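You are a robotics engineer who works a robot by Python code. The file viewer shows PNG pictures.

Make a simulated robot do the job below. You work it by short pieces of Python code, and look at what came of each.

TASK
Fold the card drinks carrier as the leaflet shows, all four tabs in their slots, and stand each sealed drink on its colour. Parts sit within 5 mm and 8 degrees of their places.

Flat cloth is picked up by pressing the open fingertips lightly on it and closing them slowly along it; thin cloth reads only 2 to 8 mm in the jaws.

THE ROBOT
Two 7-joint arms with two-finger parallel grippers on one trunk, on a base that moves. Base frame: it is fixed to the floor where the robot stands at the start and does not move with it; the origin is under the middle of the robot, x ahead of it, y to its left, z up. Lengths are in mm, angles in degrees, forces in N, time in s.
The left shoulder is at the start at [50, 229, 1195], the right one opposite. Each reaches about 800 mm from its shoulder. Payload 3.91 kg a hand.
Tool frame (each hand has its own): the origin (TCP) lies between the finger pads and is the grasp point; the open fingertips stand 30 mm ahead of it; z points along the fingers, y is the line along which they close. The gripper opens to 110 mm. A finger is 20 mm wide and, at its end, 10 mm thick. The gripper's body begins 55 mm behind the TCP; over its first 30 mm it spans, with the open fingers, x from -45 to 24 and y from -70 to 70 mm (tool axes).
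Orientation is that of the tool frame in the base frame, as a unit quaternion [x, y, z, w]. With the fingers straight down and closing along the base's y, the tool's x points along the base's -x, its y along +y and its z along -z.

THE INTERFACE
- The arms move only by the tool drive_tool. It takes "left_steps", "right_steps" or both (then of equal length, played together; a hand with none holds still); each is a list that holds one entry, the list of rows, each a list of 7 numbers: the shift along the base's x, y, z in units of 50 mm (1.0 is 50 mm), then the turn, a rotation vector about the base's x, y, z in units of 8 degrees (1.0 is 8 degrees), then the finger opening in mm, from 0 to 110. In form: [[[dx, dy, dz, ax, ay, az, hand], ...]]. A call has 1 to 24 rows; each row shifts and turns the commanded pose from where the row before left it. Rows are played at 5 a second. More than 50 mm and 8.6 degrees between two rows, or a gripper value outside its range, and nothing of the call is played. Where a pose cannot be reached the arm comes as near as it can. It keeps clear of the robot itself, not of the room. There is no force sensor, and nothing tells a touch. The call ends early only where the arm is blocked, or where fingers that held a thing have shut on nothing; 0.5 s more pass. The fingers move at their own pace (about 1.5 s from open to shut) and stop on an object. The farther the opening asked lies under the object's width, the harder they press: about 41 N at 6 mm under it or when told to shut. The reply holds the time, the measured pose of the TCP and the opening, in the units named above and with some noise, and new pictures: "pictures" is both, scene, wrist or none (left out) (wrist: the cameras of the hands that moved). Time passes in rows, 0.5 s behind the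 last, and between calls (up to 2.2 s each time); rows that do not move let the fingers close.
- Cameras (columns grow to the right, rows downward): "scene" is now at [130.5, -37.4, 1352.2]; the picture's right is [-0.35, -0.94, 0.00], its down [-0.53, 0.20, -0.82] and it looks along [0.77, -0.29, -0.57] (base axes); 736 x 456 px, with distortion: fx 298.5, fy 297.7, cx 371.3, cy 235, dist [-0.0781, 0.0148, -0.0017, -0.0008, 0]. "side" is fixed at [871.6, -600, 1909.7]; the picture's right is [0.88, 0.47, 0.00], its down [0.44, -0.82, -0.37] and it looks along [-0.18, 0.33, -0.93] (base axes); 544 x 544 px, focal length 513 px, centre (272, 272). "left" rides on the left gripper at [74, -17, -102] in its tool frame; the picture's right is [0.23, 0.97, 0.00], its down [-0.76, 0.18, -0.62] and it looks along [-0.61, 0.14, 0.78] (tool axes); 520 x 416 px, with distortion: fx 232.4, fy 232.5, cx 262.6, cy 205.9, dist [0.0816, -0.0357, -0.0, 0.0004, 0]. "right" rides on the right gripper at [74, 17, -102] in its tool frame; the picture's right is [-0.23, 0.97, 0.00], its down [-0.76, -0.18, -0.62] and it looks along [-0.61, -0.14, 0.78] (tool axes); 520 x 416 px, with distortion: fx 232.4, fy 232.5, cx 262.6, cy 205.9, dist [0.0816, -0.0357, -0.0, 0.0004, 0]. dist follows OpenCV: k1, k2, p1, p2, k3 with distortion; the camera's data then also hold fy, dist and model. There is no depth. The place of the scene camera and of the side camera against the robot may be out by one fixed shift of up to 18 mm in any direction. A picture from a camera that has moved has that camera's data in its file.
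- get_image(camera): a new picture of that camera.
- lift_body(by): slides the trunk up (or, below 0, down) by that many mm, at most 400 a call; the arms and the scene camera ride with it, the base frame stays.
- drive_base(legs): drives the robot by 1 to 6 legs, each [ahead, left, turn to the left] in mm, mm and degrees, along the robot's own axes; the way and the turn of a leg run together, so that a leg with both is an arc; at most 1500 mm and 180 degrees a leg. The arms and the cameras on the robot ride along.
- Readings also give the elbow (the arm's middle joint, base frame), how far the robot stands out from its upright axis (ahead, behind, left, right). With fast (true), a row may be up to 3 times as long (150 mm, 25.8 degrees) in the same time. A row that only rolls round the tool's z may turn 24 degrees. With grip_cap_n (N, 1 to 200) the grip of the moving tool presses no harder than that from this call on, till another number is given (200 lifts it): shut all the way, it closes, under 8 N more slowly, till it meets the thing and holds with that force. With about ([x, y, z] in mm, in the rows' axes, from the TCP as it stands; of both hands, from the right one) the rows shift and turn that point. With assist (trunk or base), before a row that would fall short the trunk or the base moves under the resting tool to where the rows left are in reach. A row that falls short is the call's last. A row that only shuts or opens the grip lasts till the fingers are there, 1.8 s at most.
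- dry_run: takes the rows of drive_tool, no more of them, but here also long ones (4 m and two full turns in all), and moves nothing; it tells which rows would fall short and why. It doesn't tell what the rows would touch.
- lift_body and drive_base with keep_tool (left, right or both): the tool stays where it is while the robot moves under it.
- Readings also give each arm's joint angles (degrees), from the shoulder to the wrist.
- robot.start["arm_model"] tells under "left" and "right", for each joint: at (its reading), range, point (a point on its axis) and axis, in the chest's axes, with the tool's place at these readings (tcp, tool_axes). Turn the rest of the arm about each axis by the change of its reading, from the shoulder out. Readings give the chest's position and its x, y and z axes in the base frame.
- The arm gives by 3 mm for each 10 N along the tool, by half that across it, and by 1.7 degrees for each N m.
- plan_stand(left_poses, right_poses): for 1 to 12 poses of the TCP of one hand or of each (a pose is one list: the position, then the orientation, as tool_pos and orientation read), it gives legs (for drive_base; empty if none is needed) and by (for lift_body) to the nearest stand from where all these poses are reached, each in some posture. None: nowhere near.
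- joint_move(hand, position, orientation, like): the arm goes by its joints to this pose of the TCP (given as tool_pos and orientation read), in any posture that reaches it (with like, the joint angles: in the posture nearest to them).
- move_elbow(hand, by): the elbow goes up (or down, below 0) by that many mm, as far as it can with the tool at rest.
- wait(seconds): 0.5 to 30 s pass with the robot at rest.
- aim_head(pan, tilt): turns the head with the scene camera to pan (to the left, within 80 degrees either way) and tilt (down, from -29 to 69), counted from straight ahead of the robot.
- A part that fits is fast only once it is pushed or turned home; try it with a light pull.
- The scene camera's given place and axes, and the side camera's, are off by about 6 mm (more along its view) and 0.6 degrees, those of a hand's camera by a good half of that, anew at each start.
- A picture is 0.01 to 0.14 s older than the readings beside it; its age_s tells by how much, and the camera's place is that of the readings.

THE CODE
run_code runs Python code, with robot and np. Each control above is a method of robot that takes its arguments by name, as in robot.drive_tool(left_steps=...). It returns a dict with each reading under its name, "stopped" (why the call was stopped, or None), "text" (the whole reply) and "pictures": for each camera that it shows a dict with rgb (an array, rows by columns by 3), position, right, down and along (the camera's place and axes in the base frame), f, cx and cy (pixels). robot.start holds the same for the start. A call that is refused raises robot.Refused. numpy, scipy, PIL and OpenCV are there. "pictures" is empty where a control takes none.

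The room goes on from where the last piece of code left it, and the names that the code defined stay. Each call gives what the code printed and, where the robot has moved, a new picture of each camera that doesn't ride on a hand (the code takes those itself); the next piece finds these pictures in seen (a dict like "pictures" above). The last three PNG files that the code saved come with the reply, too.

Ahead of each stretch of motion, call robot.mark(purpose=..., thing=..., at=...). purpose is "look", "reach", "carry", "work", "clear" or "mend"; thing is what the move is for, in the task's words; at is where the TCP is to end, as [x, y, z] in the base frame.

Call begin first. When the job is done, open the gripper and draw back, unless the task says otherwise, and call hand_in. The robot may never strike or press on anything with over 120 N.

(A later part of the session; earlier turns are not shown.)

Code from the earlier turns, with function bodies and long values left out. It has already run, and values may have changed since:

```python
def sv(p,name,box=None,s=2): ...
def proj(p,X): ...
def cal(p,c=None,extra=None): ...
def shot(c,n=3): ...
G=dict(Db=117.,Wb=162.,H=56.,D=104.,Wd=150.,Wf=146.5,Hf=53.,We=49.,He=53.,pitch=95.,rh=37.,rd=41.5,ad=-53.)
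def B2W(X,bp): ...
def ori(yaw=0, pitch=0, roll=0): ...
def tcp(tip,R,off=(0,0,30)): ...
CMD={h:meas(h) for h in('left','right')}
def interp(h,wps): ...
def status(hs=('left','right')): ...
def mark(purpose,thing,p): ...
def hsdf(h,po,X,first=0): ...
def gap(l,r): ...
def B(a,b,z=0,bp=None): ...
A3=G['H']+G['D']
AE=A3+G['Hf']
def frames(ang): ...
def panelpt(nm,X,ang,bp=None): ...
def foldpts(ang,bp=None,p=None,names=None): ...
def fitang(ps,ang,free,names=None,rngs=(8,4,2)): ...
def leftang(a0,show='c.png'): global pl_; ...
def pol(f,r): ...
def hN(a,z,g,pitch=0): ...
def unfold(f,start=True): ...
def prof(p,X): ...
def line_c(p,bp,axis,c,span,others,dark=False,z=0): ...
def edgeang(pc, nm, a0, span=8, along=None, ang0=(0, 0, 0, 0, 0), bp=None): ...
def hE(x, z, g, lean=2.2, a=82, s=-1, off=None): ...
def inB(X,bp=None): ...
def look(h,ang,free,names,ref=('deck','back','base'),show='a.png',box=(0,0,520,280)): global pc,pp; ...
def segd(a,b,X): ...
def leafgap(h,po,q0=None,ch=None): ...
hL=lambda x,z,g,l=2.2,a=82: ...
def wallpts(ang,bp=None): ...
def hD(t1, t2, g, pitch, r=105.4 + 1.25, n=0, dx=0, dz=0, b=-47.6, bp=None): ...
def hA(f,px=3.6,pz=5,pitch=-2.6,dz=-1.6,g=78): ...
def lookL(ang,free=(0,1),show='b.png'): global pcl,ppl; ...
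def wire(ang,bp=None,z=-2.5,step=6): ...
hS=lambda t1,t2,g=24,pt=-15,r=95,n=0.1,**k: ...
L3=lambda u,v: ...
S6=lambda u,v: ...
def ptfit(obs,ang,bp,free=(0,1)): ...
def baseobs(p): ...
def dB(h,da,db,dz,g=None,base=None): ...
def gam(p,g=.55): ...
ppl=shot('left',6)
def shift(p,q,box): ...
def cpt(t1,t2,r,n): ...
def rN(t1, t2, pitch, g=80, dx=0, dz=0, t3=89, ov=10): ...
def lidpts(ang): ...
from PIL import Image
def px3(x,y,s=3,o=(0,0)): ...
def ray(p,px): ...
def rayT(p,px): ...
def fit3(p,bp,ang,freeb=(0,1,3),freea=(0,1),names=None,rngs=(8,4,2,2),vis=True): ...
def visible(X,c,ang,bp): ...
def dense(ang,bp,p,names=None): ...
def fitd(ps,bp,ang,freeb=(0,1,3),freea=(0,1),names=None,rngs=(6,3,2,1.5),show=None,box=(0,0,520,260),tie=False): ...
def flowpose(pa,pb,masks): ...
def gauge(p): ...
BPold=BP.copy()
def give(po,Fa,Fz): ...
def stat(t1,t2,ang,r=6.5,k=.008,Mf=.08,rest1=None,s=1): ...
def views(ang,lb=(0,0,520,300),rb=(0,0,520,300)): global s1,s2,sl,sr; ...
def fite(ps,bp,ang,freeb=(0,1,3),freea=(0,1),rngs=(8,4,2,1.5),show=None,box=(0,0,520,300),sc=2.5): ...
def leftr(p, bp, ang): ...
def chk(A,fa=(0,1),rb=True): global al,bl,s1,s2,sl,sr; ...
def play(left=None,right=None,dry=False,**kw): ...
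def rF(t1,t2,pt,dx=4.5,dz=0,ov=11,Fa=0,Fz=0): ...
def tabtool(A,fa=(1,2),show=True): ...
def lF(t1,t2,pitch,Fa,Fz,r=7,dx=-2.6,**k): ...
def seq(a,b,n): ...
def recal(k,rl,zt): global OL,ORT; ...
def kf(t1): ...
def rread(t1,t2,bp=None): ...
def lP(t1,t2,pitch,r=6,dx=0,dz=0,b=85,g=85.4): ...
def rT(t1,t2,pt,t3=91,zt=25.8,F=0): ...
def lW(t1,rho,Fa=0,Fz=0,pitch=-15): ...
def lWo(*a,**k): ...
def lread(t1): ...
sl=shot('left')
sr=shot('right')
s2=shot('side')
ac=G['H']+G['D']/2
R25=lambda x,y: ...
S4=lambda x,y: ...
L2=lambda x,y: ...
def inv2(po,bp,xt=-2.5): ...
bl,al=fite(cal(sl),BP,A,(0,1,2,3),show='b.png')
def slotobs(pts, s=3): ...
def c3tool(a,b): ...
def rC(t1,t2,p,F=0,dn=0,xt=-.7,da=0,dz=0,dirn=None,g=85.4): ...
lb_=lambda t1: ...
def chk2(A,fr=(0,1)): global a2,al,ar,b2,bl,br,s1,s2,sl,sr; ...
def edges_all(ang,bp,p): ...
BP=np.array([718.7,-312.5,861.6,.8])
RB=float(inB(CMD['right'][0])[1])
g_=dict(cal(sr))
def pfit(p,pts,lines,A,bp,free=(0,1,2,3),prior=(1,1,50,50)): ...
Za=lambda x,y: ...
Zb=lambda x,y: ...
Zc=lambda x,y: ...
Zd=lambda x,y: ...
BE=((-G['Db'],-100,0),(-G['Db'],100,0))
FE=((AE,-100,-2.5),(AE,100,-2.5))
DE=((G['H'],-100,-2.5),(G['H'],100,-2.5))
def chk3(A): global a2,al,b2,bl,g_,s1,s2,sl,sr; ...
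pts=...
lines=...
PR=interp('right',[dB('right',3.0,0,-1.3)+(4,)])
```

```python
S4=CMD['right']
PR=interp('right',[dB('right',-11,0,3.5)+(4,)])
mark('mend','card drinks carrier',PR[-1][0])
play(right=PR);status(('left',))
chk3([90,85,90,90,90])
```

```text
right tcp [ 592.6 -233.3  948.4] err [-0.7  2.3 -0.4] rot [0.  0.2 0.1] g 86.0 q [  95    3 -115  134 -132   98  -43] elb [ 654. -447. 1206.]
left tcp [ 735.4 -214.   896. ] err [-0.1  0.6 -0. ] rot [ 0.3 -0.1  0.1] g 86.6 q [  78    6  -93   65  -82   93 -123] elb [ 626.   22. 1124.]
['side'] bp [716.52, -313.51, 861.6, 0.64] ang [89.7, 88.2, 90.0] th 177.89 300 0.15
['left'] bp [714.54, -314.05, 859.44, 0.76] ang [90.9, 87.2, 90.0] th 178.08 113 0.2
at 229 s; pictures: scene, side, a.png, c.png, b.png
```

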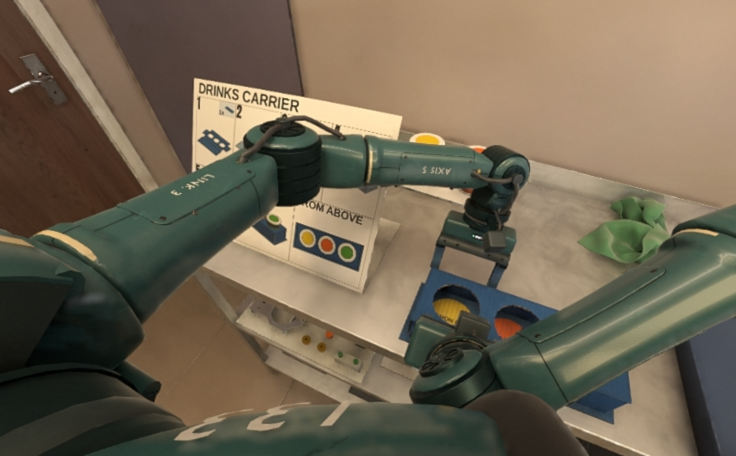

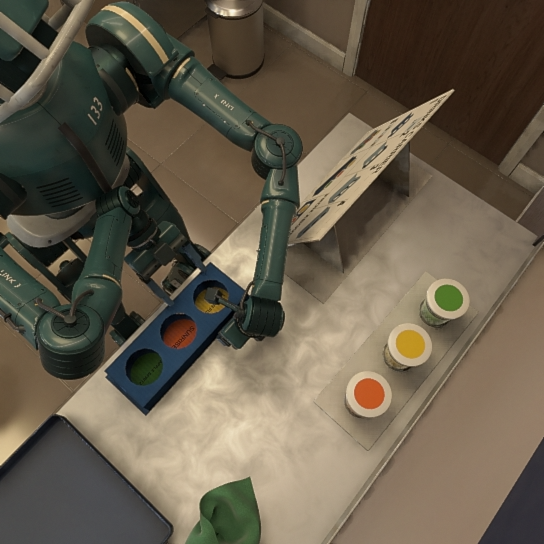

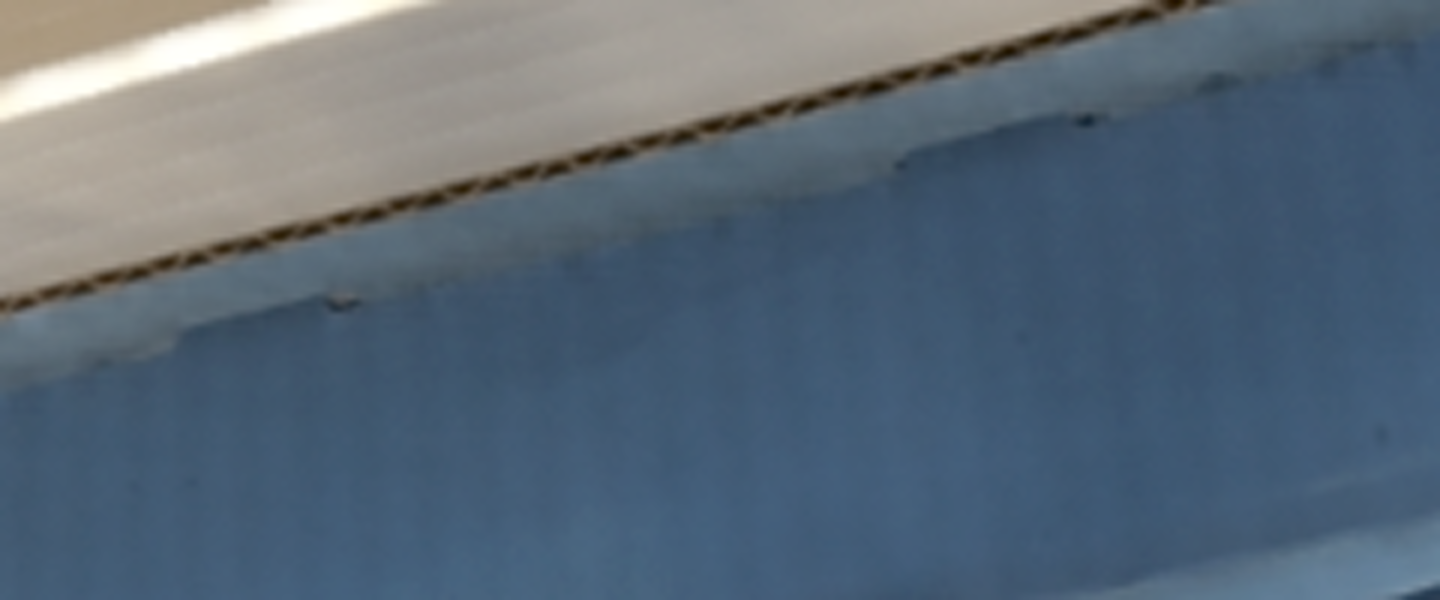

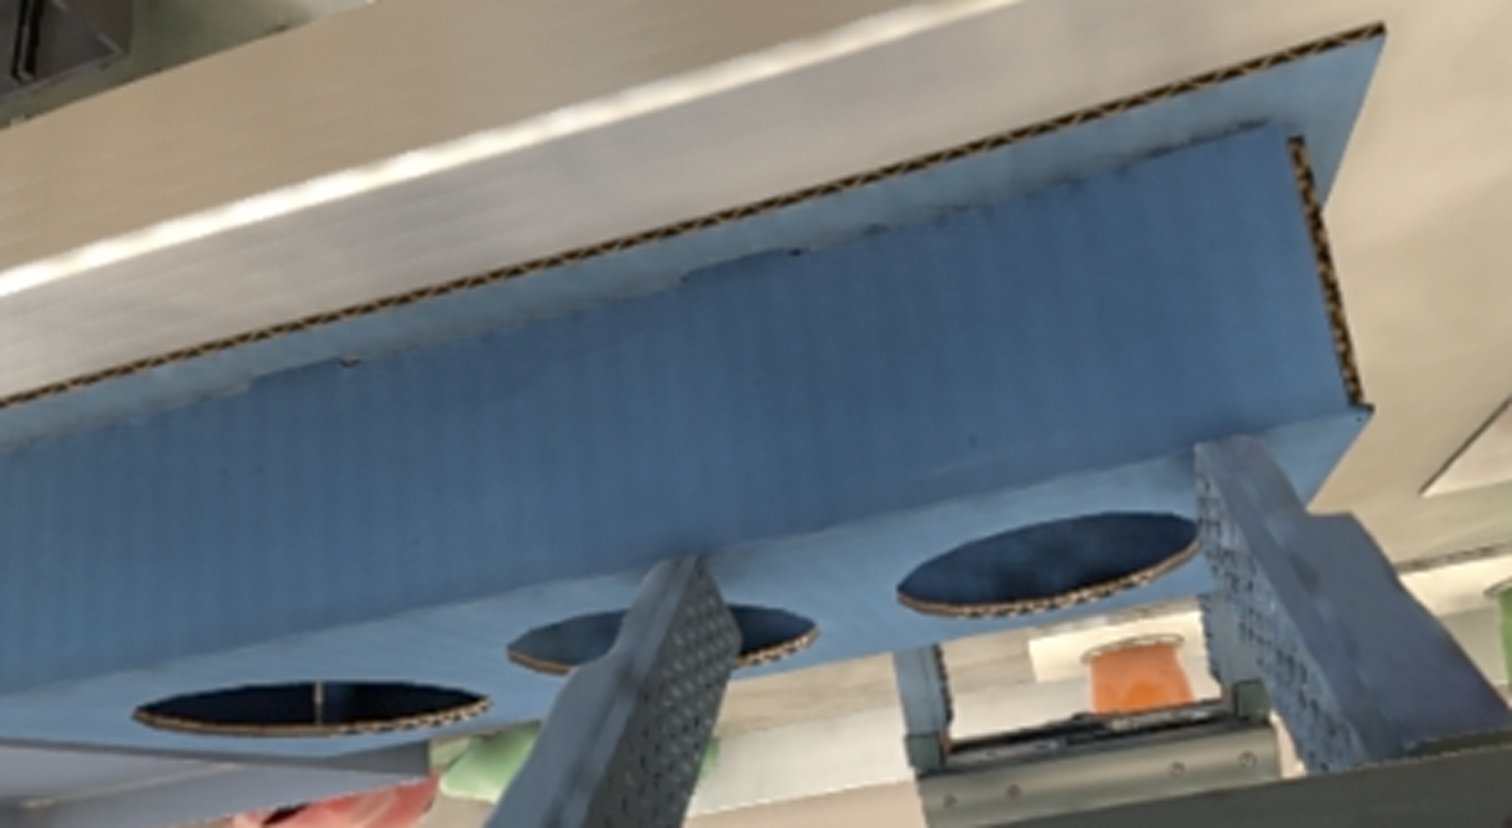

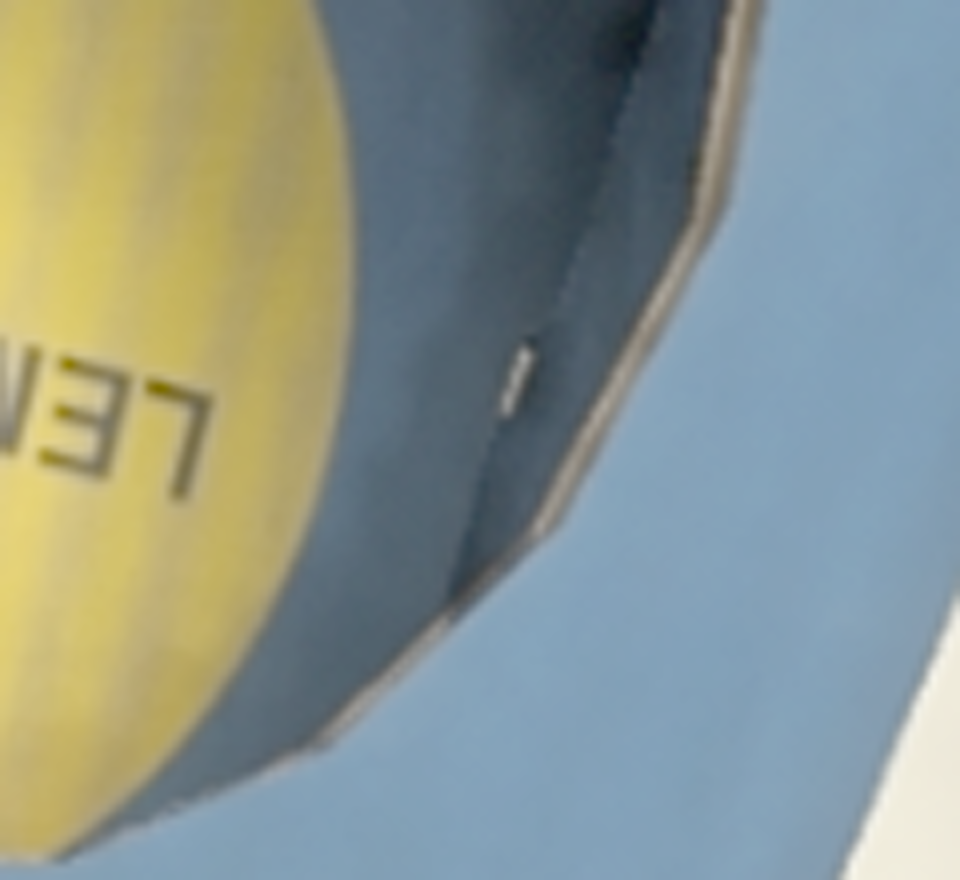

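```python
BP=np.array([716.0,-313.5,861.6,.7])
sv(g_,'a.png',(65,112,110,137),32);sv(g_,'b.png',(183,80,233,105),30);sv(g_,'c.png',(335,20,395,70),20)
pts=[('base',(-G['Db'],G['Wb'],0),Zc(1386,34)),('front',(AE,147.2,-2.5),Zc(1283,126)),('endL',(ac+49.6,203.5,-2.5),Zc(1303,135)),('deck',(A3,150.2,-2.5),Zc(1375,409)),
('base',(-107.5,-35.5,0),Zd(362,298)),('front',(AE+2.3,-57.6,-2.5),Zd(183,332)),('front',(AE+2.3,37.6,-2.5),Zd(905,155))]
lines=[('base',)+BE+(Zd(0,320),),('base',)+BE+(Zd(1200,8),),('front',)+FE+(Zd(0,393),),('front',)+FE+(Zd(700,222),),('front',)+FE+(Zd(1430,38),),('deck',)+DE+(Zc(1000,633),),('deck',)+DE+(Zc(500,725),)]
c,a=pfit(sr,pts,lines,[90.5,87.7,90,90,90],BP)
def rK(a_,z,p=33):
    R=ori(.7,p);return (tcp(B(a_,RB,z)+[1,0,0],R,(-9.3,0,31.3)),R,85.4)
PR=interp('right',[rK(-114,62,39)+(2,),rK(-119,38,36)+(2,),rK(-112,14.5,33)+(3,)])
print([(inB(r[0]).round().tolist(),round(hsdf('right',r,lidpts(a)).min(),1)) for r in PR],inB(CMD['right'][0]))
play(right=PR,dry=True)
```

```text
cam [0.12, 1.73, -2.87, 0.54, -0.21, 0.04] ang [91.7, 86.5, 90.3, 90.2, 90.0] sd [0.6 0.7 0.6 0.4] res [0.2 1.2 0.3 1.9 0.8 0.1 0.8]
front tab [-108.4   47.6    1.3] end tab [-56.  150.   -0.2]
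[([-130.0, 79.0, 85.0], np.float64(5.9)), ([-140.0, 79.0, 80.0], np.float64(8.6)), ([-143.0, 79.0, 70.0], np.float64(10.6)), ([-144.0, 79.0, 58.0], np.float64(11.4)), ([-142.0, 79.0, 48.0], np.float64(8.6)), ([-138.0, 79.0, 39.0], np.float64(6.7)), ([-136.0, 79.0, 36.0], np.float64(3.1))] [-121.8   79.4   87.2]
every row is in reach
at 229 s; pictures: scene, side, a.png, b.png, c.png
```

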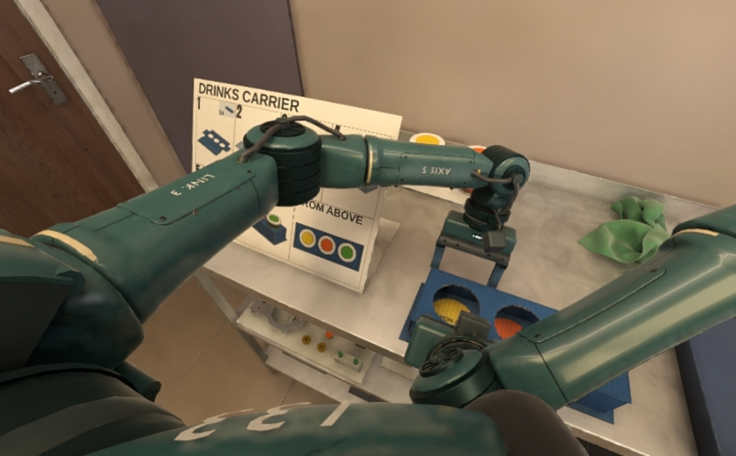

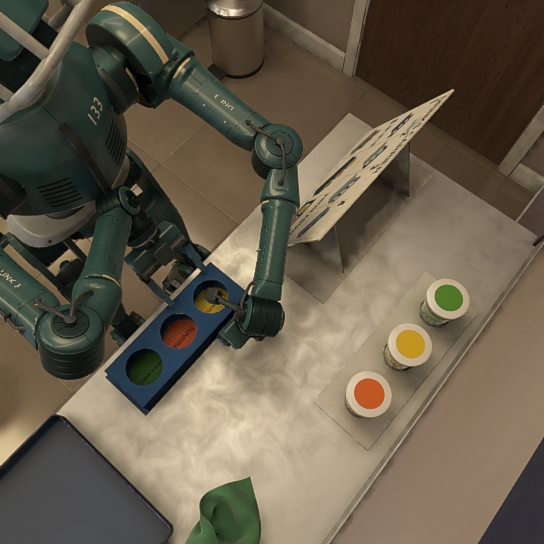

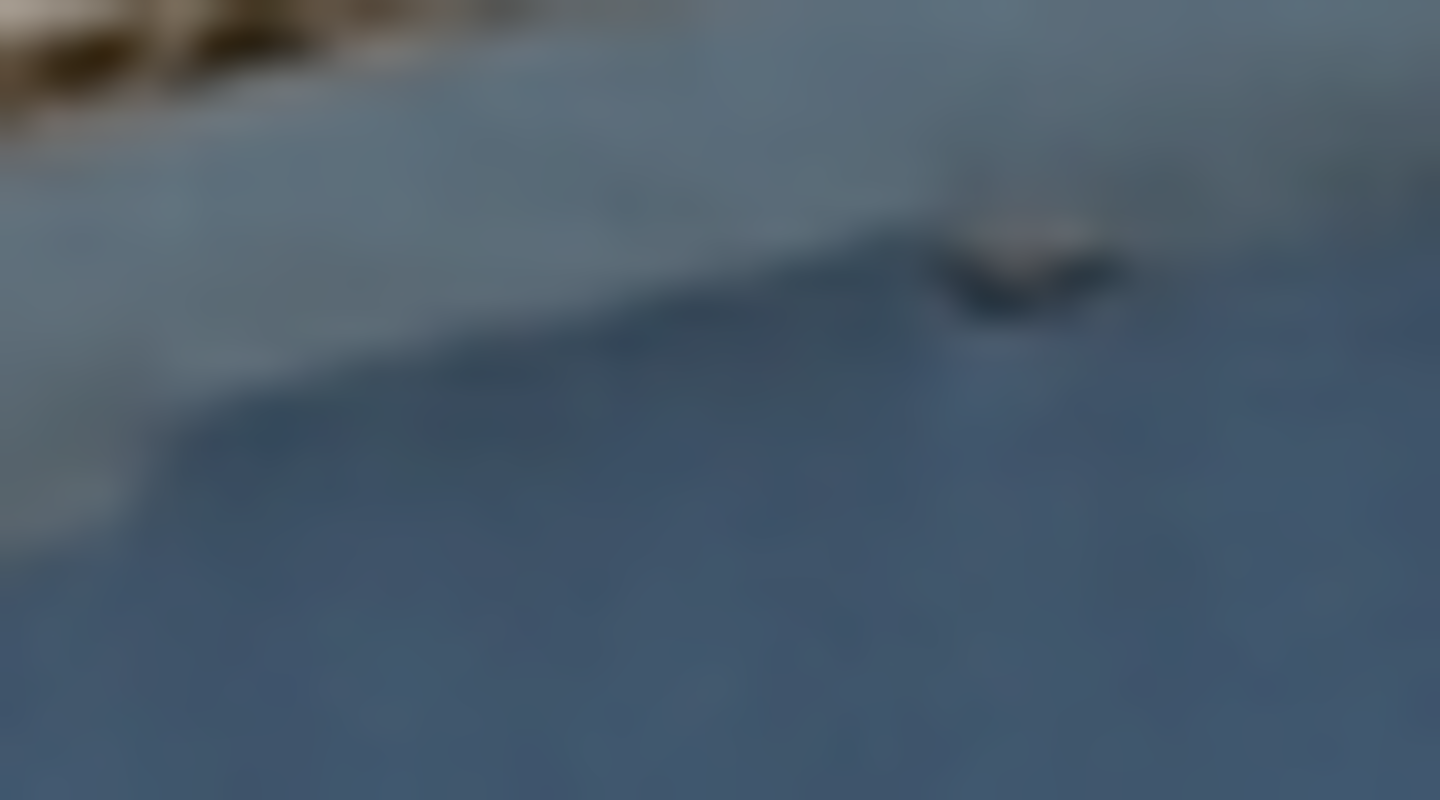

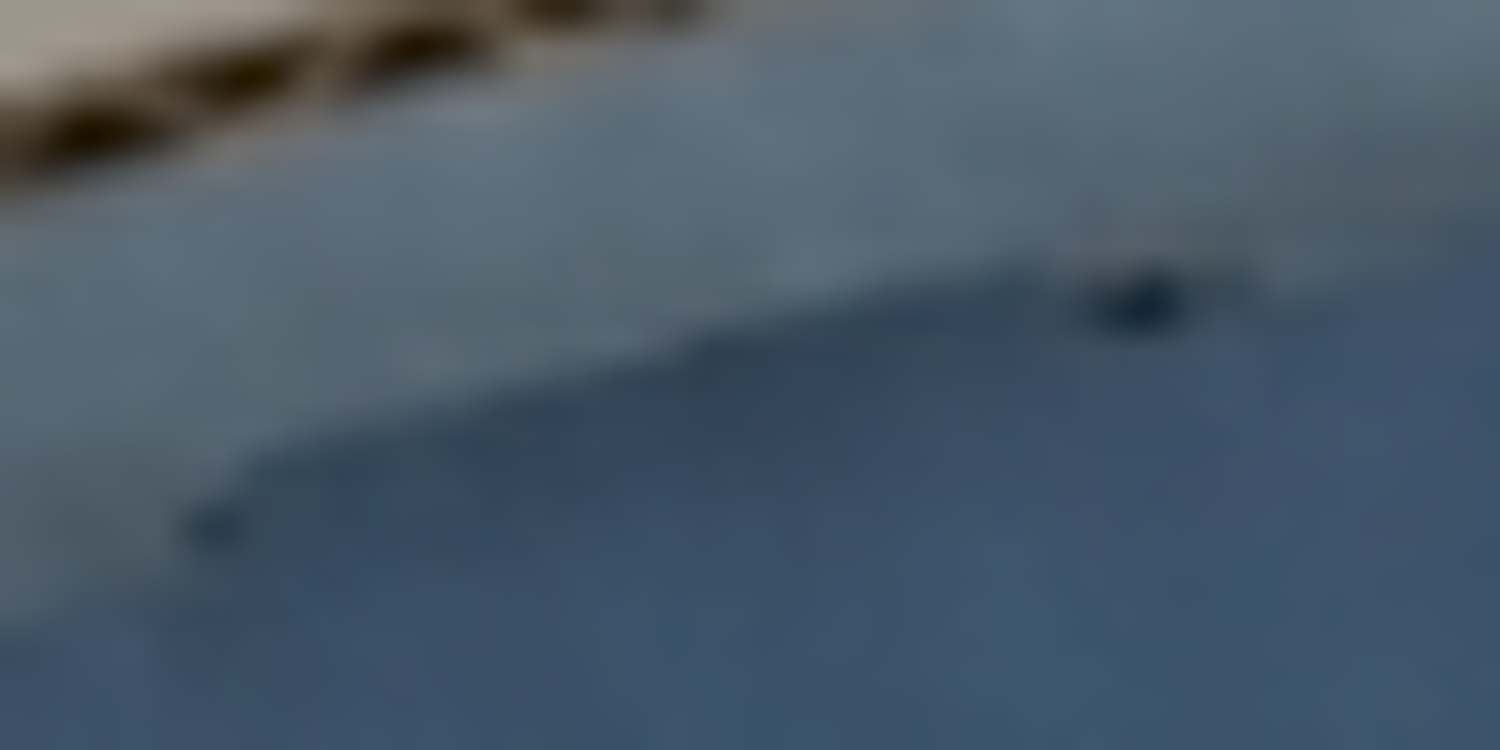

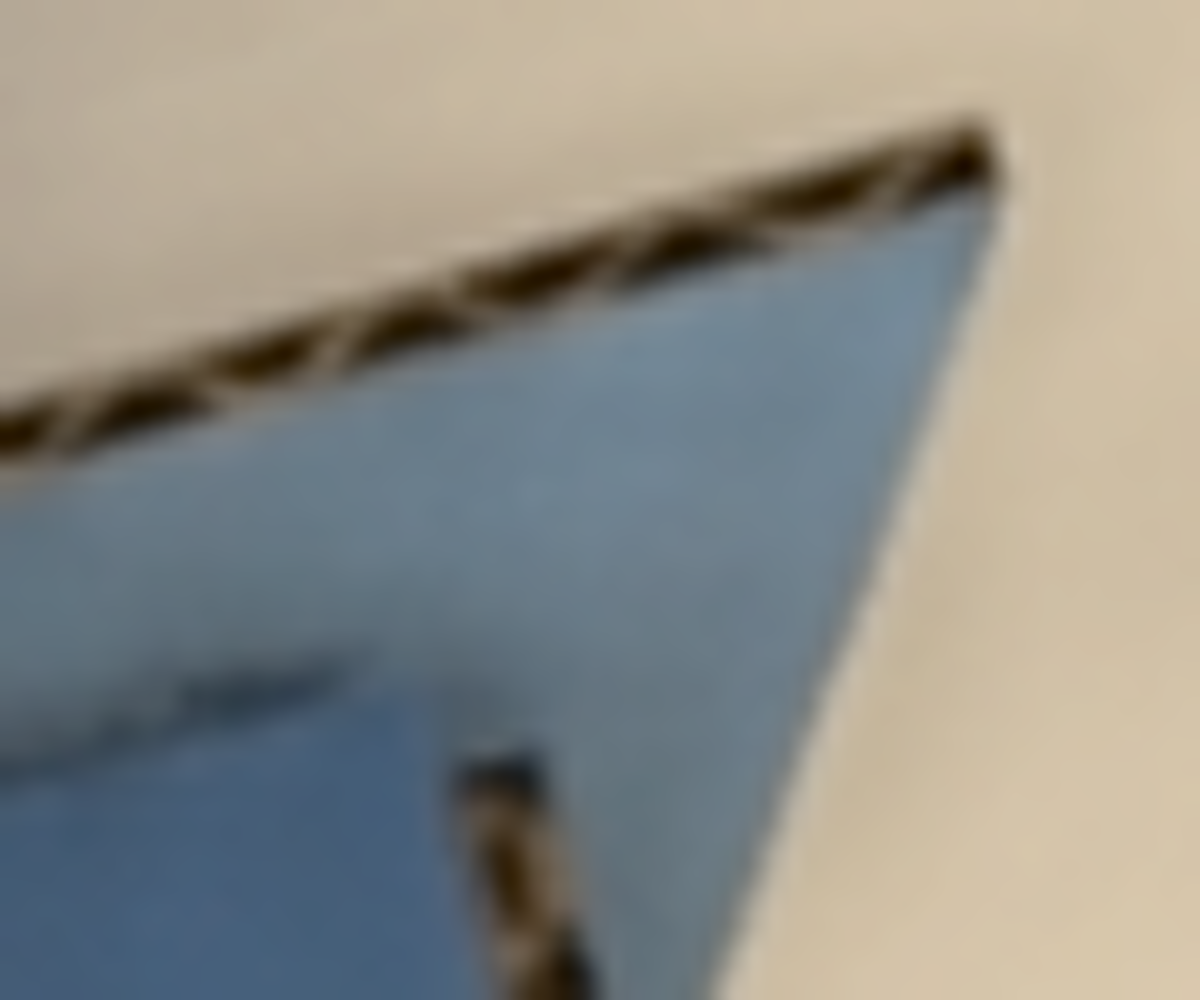

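```python
def lD(a_,z,p=-12,b=95.2):
    R=ori(.7,p);return (tcp(B(a_,b,z)+[-.8,-.6,0],R,(-9.3,0,31.4)),R,85.4)
print(inB(CMD['left'][0]+CMD['left'][1].apply([-9.3,0,31.4])))
PL=interp('left',[lD(27,40,-20,98)+(2,),lD(10,72,-16,96)+(2,),lD(-50,66,-12)+(3,),lD(-55,56.8-2.0,-12)+(3,)])
PR=interp('right',[rK(-114,62,39)+(2,),rK(-119,38,36)+(3,),rK(-112,14.5,33)+(5,)])
X=np.vstack([lidpts(a),panelpt('back',[[x,b,-2.5] for x in(10,30,55) for b in np.linspace(30,150,25)],a),panelpt('deck',[[x,b,-2.5] for x in(56,62,68) for b in np.linspace(30,150,25)],a)])
print([(gap(l,r),round(hsdf('left',l,X).min(),1),leafgap('left',l)['fore']) for l,r in zip(PL,PR)])
assert min(hsdf('left',l,X).min() for l in PL[1:8])>3
mark('reach','front flap',PR[-1][0])
play(left=PL,right=PR)
chk3([91,87.3,90,90,90])
```

```text
[18.1 98.8  1.8]
[(93.9, np.float64(5.4), 72), (112.5, np.float64(10.3), 78), (115.7, np.float64(13.6), 89), (113.0, np.float64(20.8), 100), (95.5, np.float64(16.9), 110), (72.1, np.float64(15.2), 123), (60.4, np.float64(12.6), 131), (57.0, np.float64(8.5), 131), (51.6, np.float64(3.5), 130), (48.3, np.float64(1.1), 130)]
left tcp [ 656.8 -219.8  949. ] err [ 0.3 -0.1 -0. ] rot [-0.2 -0.1  0.2] g 86.6 q [  83   16  -92   98  -86   89 -100] elb [ 623.   72. 1149.]
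right tcp [ 579.1 -236.2  898.3] err [-0.1  0.1  1. ] rot [-0.2 -0.1 -0.1] g 86.0 q [  89    3 -120  130 -134   92  -43] elb [ 657. -446. 1176.]
['side'] bp [716.48, -313.26, 861.6, 0.71] ang [89.5, 87.9, 90.0] th 177.32 236 0.13
['left'] bp [716.33, -313.27, 859.25, 0.7] ang [90.9, 88.7, 90.0] th 179.65 209 0.23
at 232 s; pictures: scene, side, a.png, c.png, b.png
```

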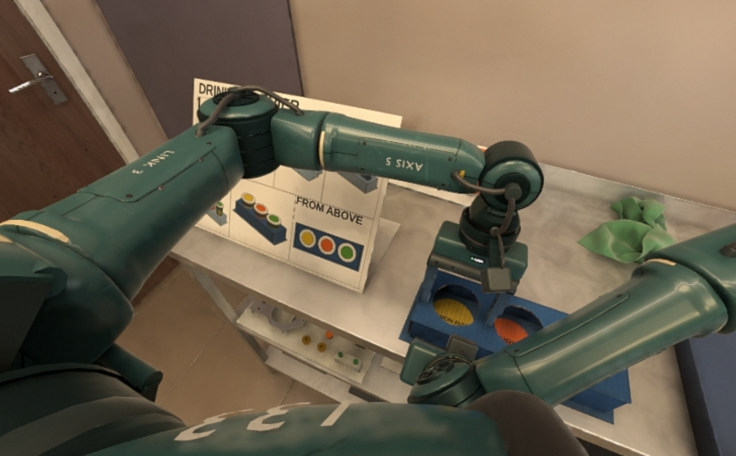

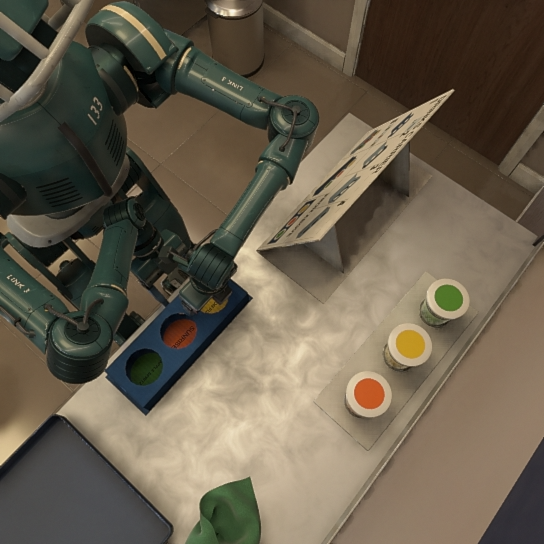

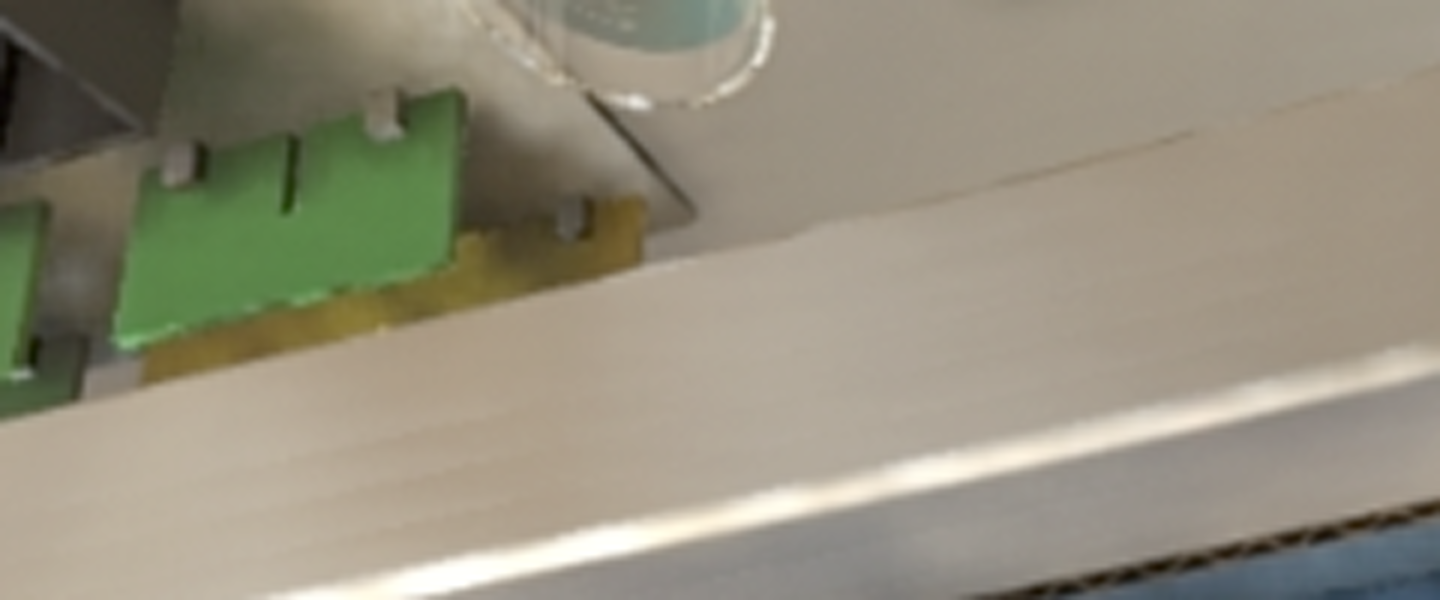

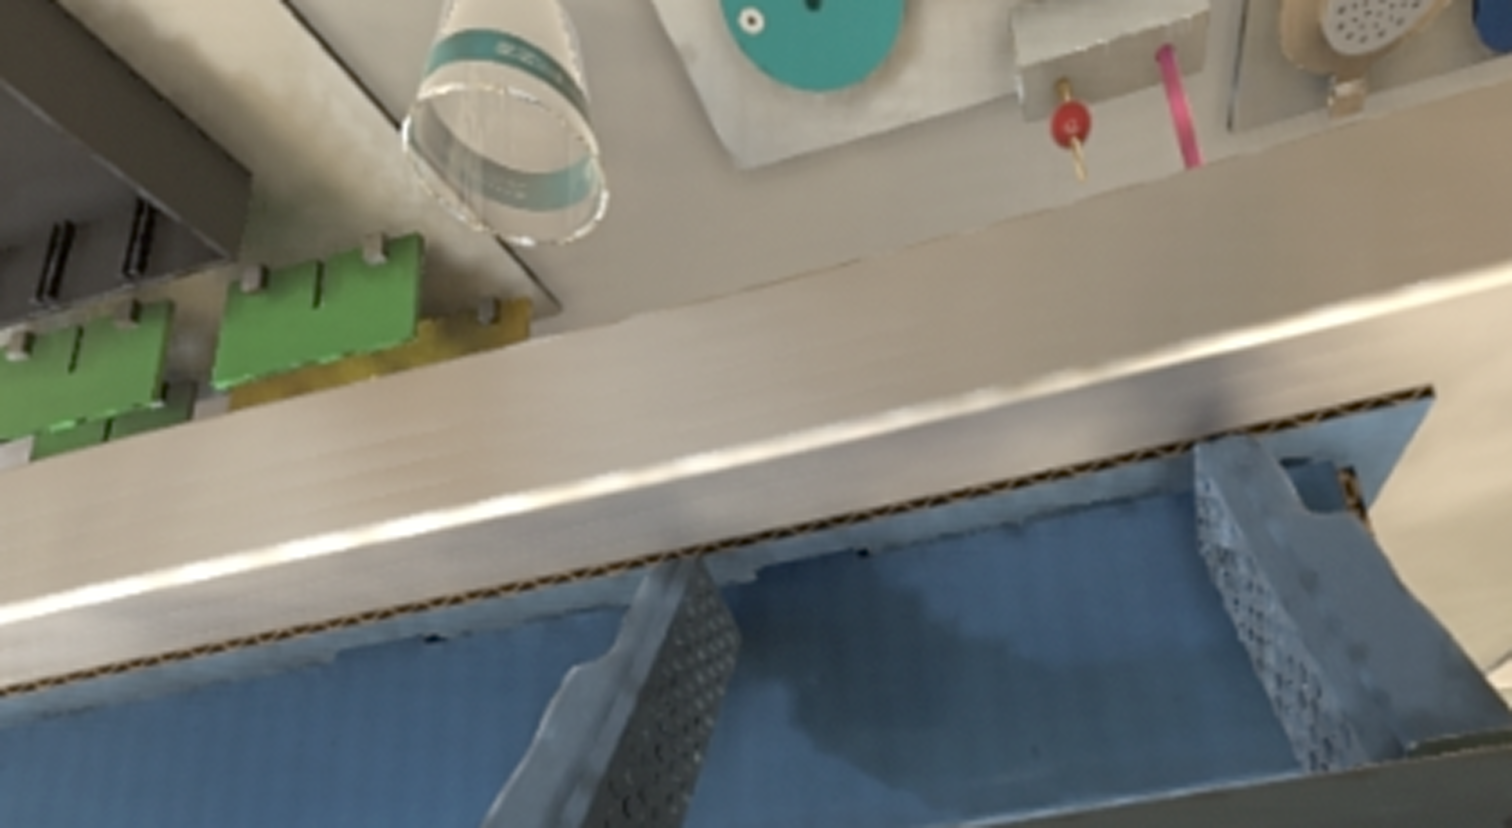

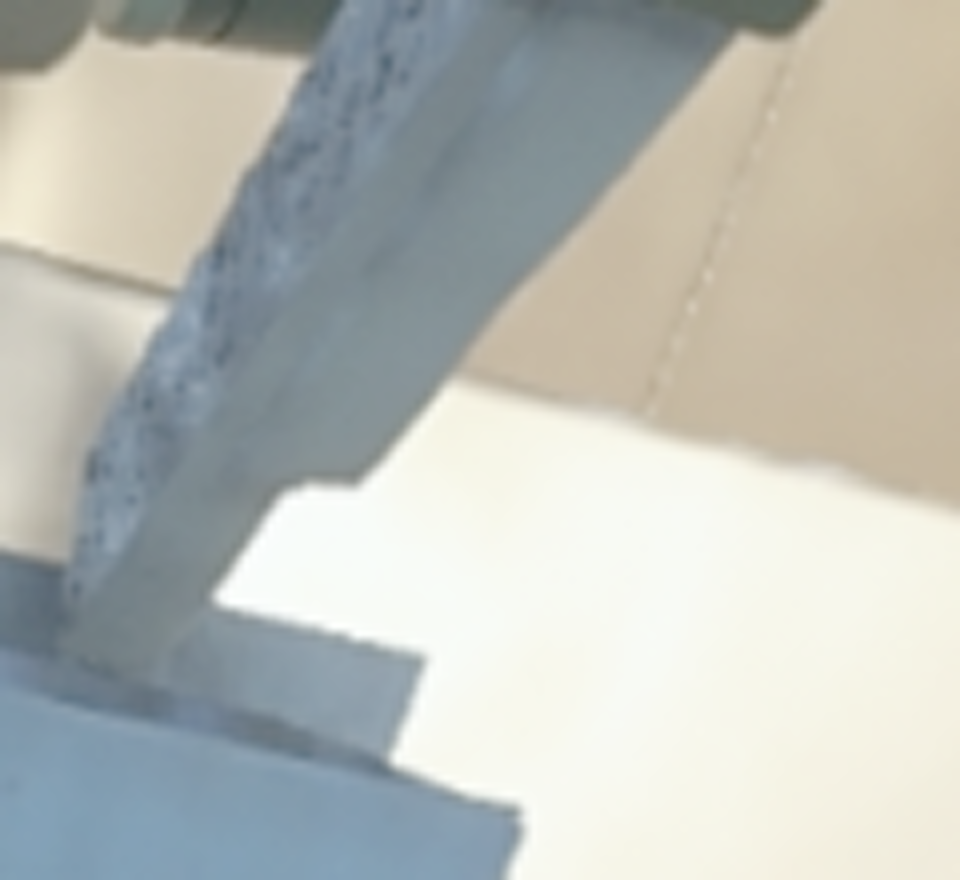

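```python
def gm(p,e=.7): return (255*(p['rgb']/255)**e).astype('u1')
R_a,L_a=sr,sl
PL=interp('left',[dB('left',0,0,-3)+(2,)]);PR=interp('right',[dB('right',1,0,0)+(2,),dB('right',4.2,0,0)+(4,)])
mark('work','front flap',PR[-1][0])
play(left=PL,right=PR)
def chk4(A):
    global sl,sr,s2,R_a,L_a,bl,al
    R_a,L_a=sr,sl;sl=shot('left');sr=shot('right');s2=shot('side');fite(cal(s2),BP,A,rngs=(3,2,1.5));bl,al=fite(cal(sl),BP,A,(0,1,2,3),rngs=(5,3,2,1.5))
    sv(np.vstack([gm(R_a)[150:220,60:290],gm(sr)[150:220,60:290]]),'a.png',None,6.5);sv(np.vstack([gm(L_a)[30:140,60:390],gm(sl)[30:140,60:390]]),'b.png',None,4.5)
chk4([91,87.8,92,90,90])
```

```text
left tcp [ 656.7 -219.7  948.8] err [ 0.2 -0.   2.8] rot [-0.2 -0.2  0.2] g 86.5 q [  83   16  -92   97  -86   89 -100] elb [ 623.   72. 1149.]
right tcp [ 581.1 -234.6  897.6] err [-2.3  1.7  0.3] rot [-0.1  0.1  0.2] g 86.0 q [  90    3 -120  130 -134   92  -43] elb [ 653. -450. 1179.]
['side'] bp [716.5, -313.28, 861.6, 0.71] ang [89.5, 87.8, 92.0] th 177.27 234 0.07
['left'] bp [716.25, -313.19, 859.45, 0.67] ang [91.2, 87.9, 92.0] th 179.11 213 0.2
at 233 s; pictures: scene, side, a.png, b.png
```

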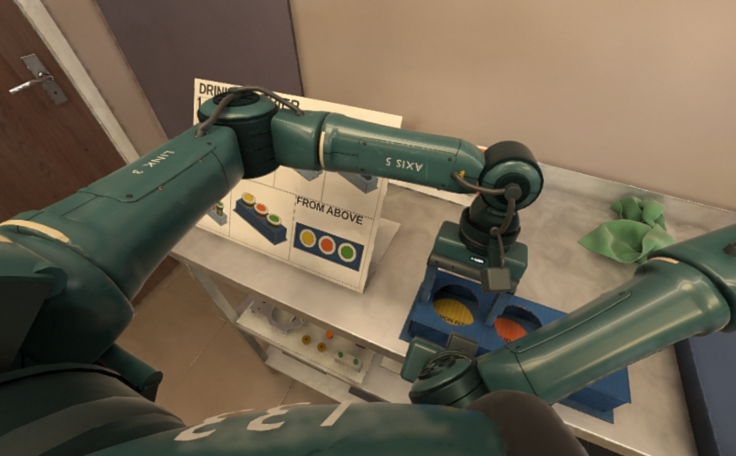

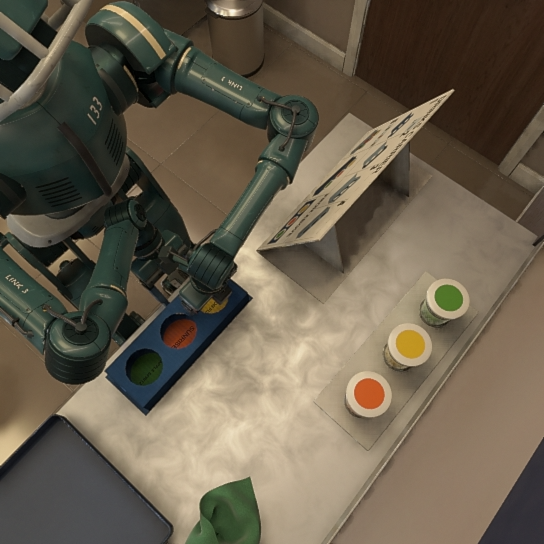

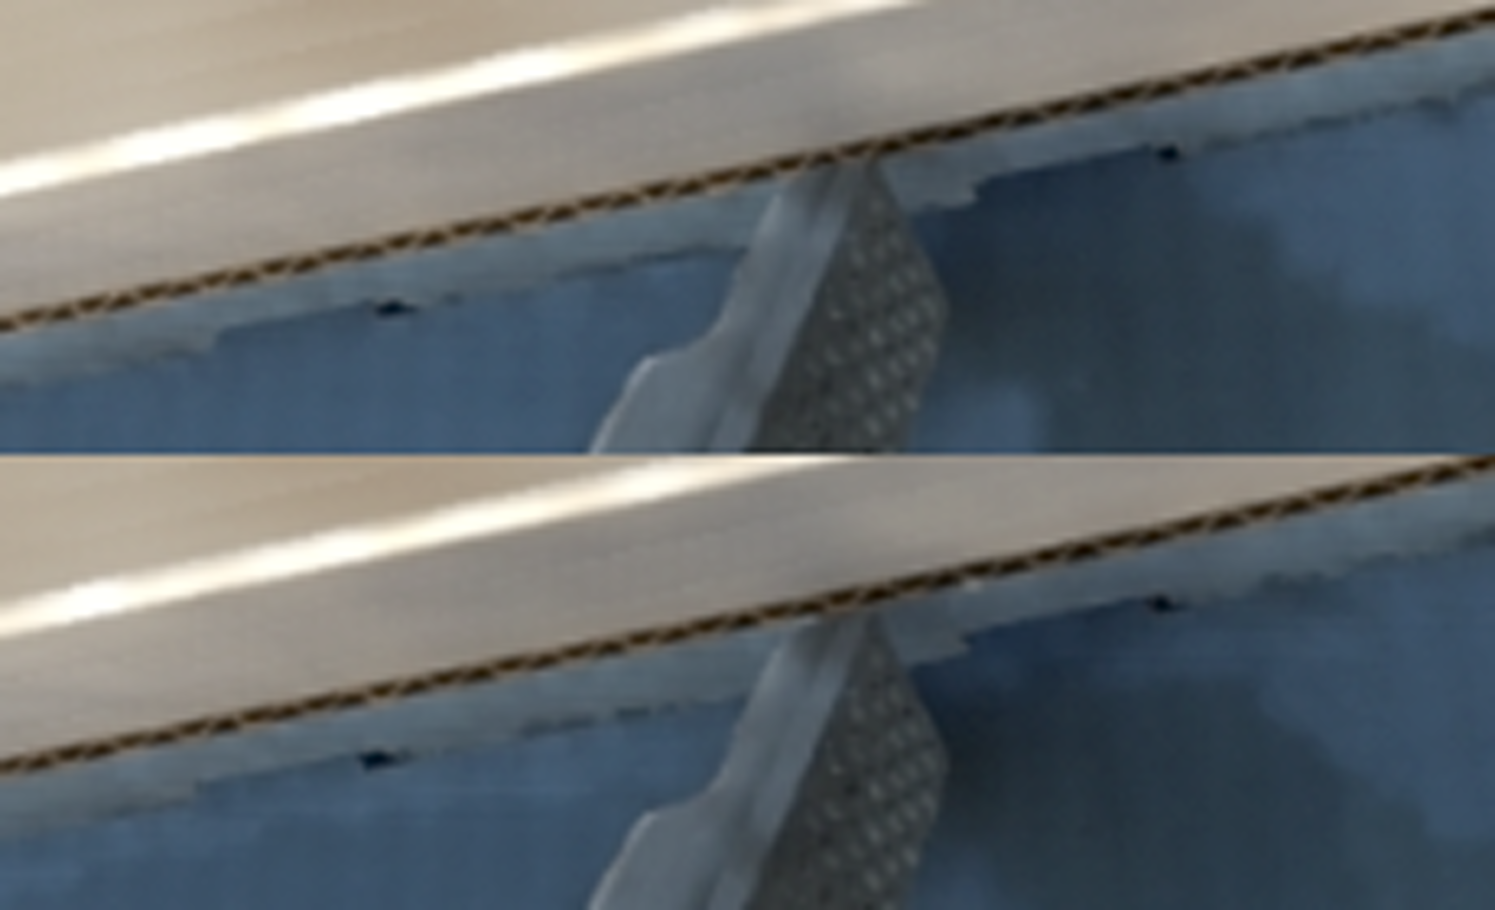

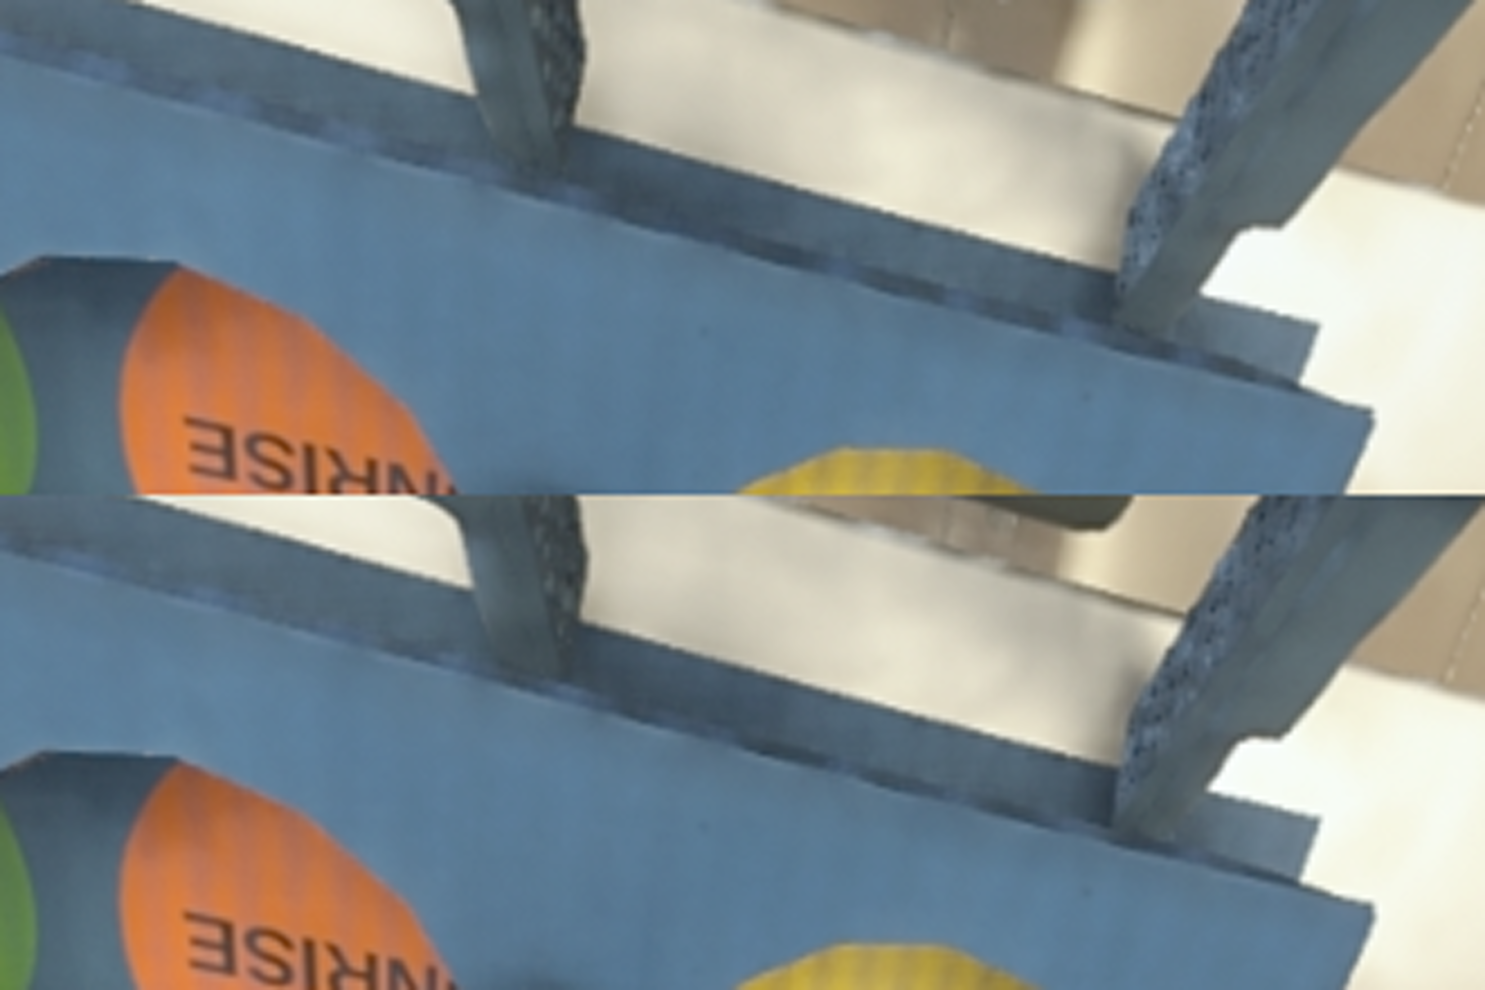

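```python
from scipy.ndimage import map_coordinates
def prof(p,bp,b0,b1,z=0,a0=-122,a1=-100):
    aa=np.arange(a0,a1,.1);bb=np.arange(b0,b1,.5);X=np.array([[x,y,z] for x in aa for y in bb]);q=proj(p,B2W(X,bp))
    return aa,np.stack([map_coordinates(p['rgb'][...,k].astype(float),[q[:,1],q[:,0]],order=3).reshape(len(aa),-1).mean(1) for k in range(3)],1)
def strip(p,bp,b0=-70,b1=120,a0=-122,a1=-98,s=8):
    aa=np.arange(a1,a0,-1/s);bb=np.arange(b1,b0,-1/s);X=np.array(np.meshgrid(aa,bb,[0],indexing='ij')).reshape(3,-1).T;q=proj(p,B2W(X,bp))
    im=np.stack([map_coordinates(p['rgb'][...,k].astype(float),[q[:,1],q[:,0]],order=3).reshape(len(aa),-1) for k in range(3)],2).clip(0,255);im=(255*(im/140).clip(0,1)).astype('u1')
    for x in(-117.2,-107.45,-102.75): im[int((a1-x)*s),::12]=(255,0,0)
    return im
sl=shot('left',8);sr=shot('right',8)
Image.fromarray(np.vstack([strip(cal(L_a),bl),strip(cal(sl),bl),strip(cal(R_a),BP),strip(cal(sr),BP)])).save('a.png')
```

```text
at 233 s; pictures: a.png
```

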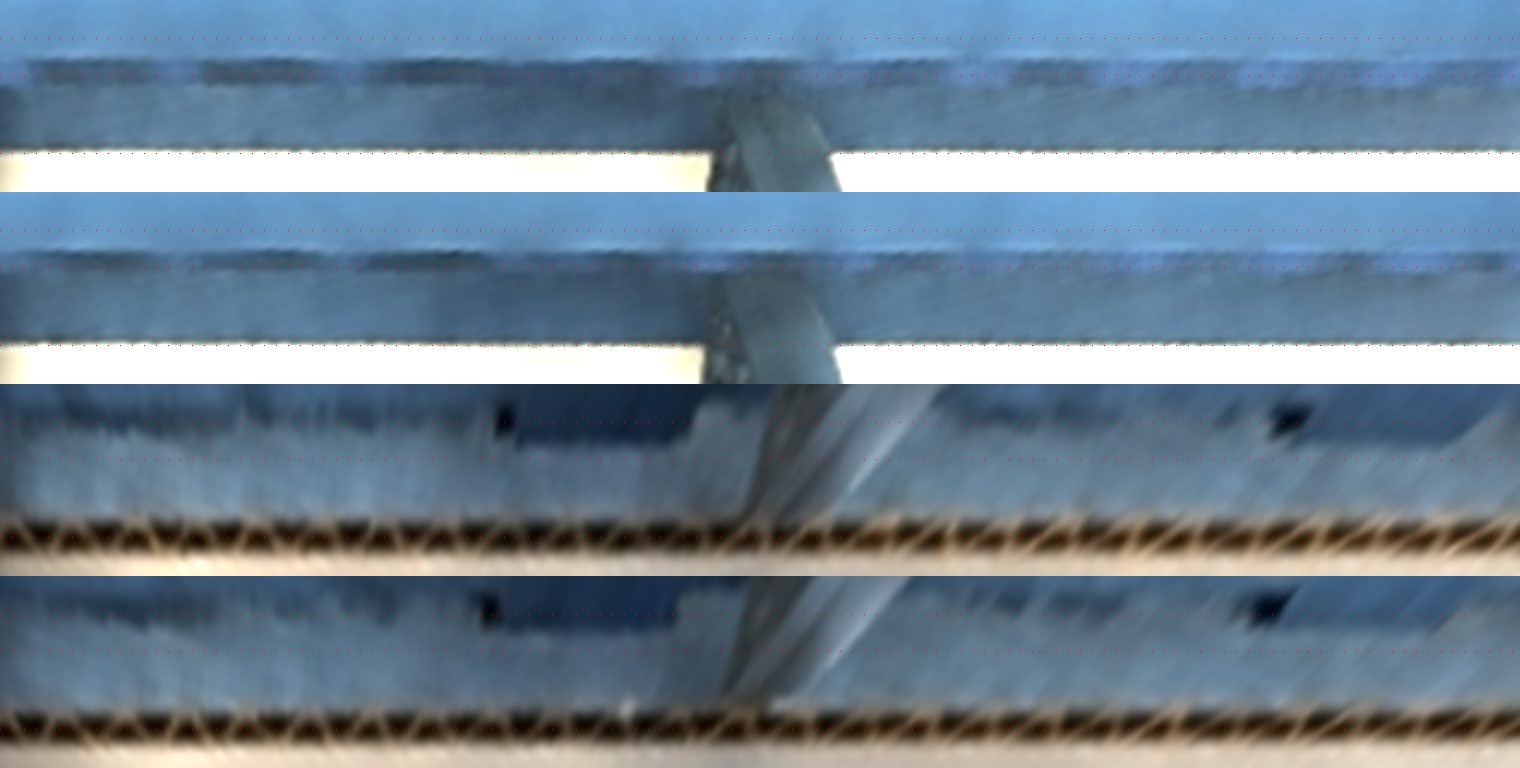

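```python
PR=interp('right',[dB('right',1.5,0,0)+(3,)])
mark('work','front flap',PR[-1][0])
play(right=PR);status(('left',))
chk4([91,87.8,92,90,90])
Image.fromarray(np.vstack([strip(cal(L_a),bl),strip(cal(sl),bl),strip(cal(R_a),BP),strip(cal(sr),BP)])).save('c.png')
```

```text
right tcp [ 583.2 -235.2  897.7] err [-1.7  1.   0.4] rot [-0.1  0.2  0.1] g 86.0 q [  90    4 -120  130 -134   91  -44] elb [ 654. -452. 1178.]
left tcp [ 657.  -219.6  948.5] err [0.6 0.1 2.5] rot [-0.1 -0.3  0.1] g 86.5 q [  83   16  -92   97  -86   89 -100] elb [ 623.   72. 1149.]
['side'] bp [717.34, -313.22, 861.6, 0.76] ang [89.8, 87.7, 92.0] th 177.57 239 0.07
['left'] bp [717.53, -313.0, 859.9, 0.88] ang [91.3, 88.5, 92.0] th 179.87 197 0.23
at 234 s; pictures: scene, side, a.png, b.png, c.png
```

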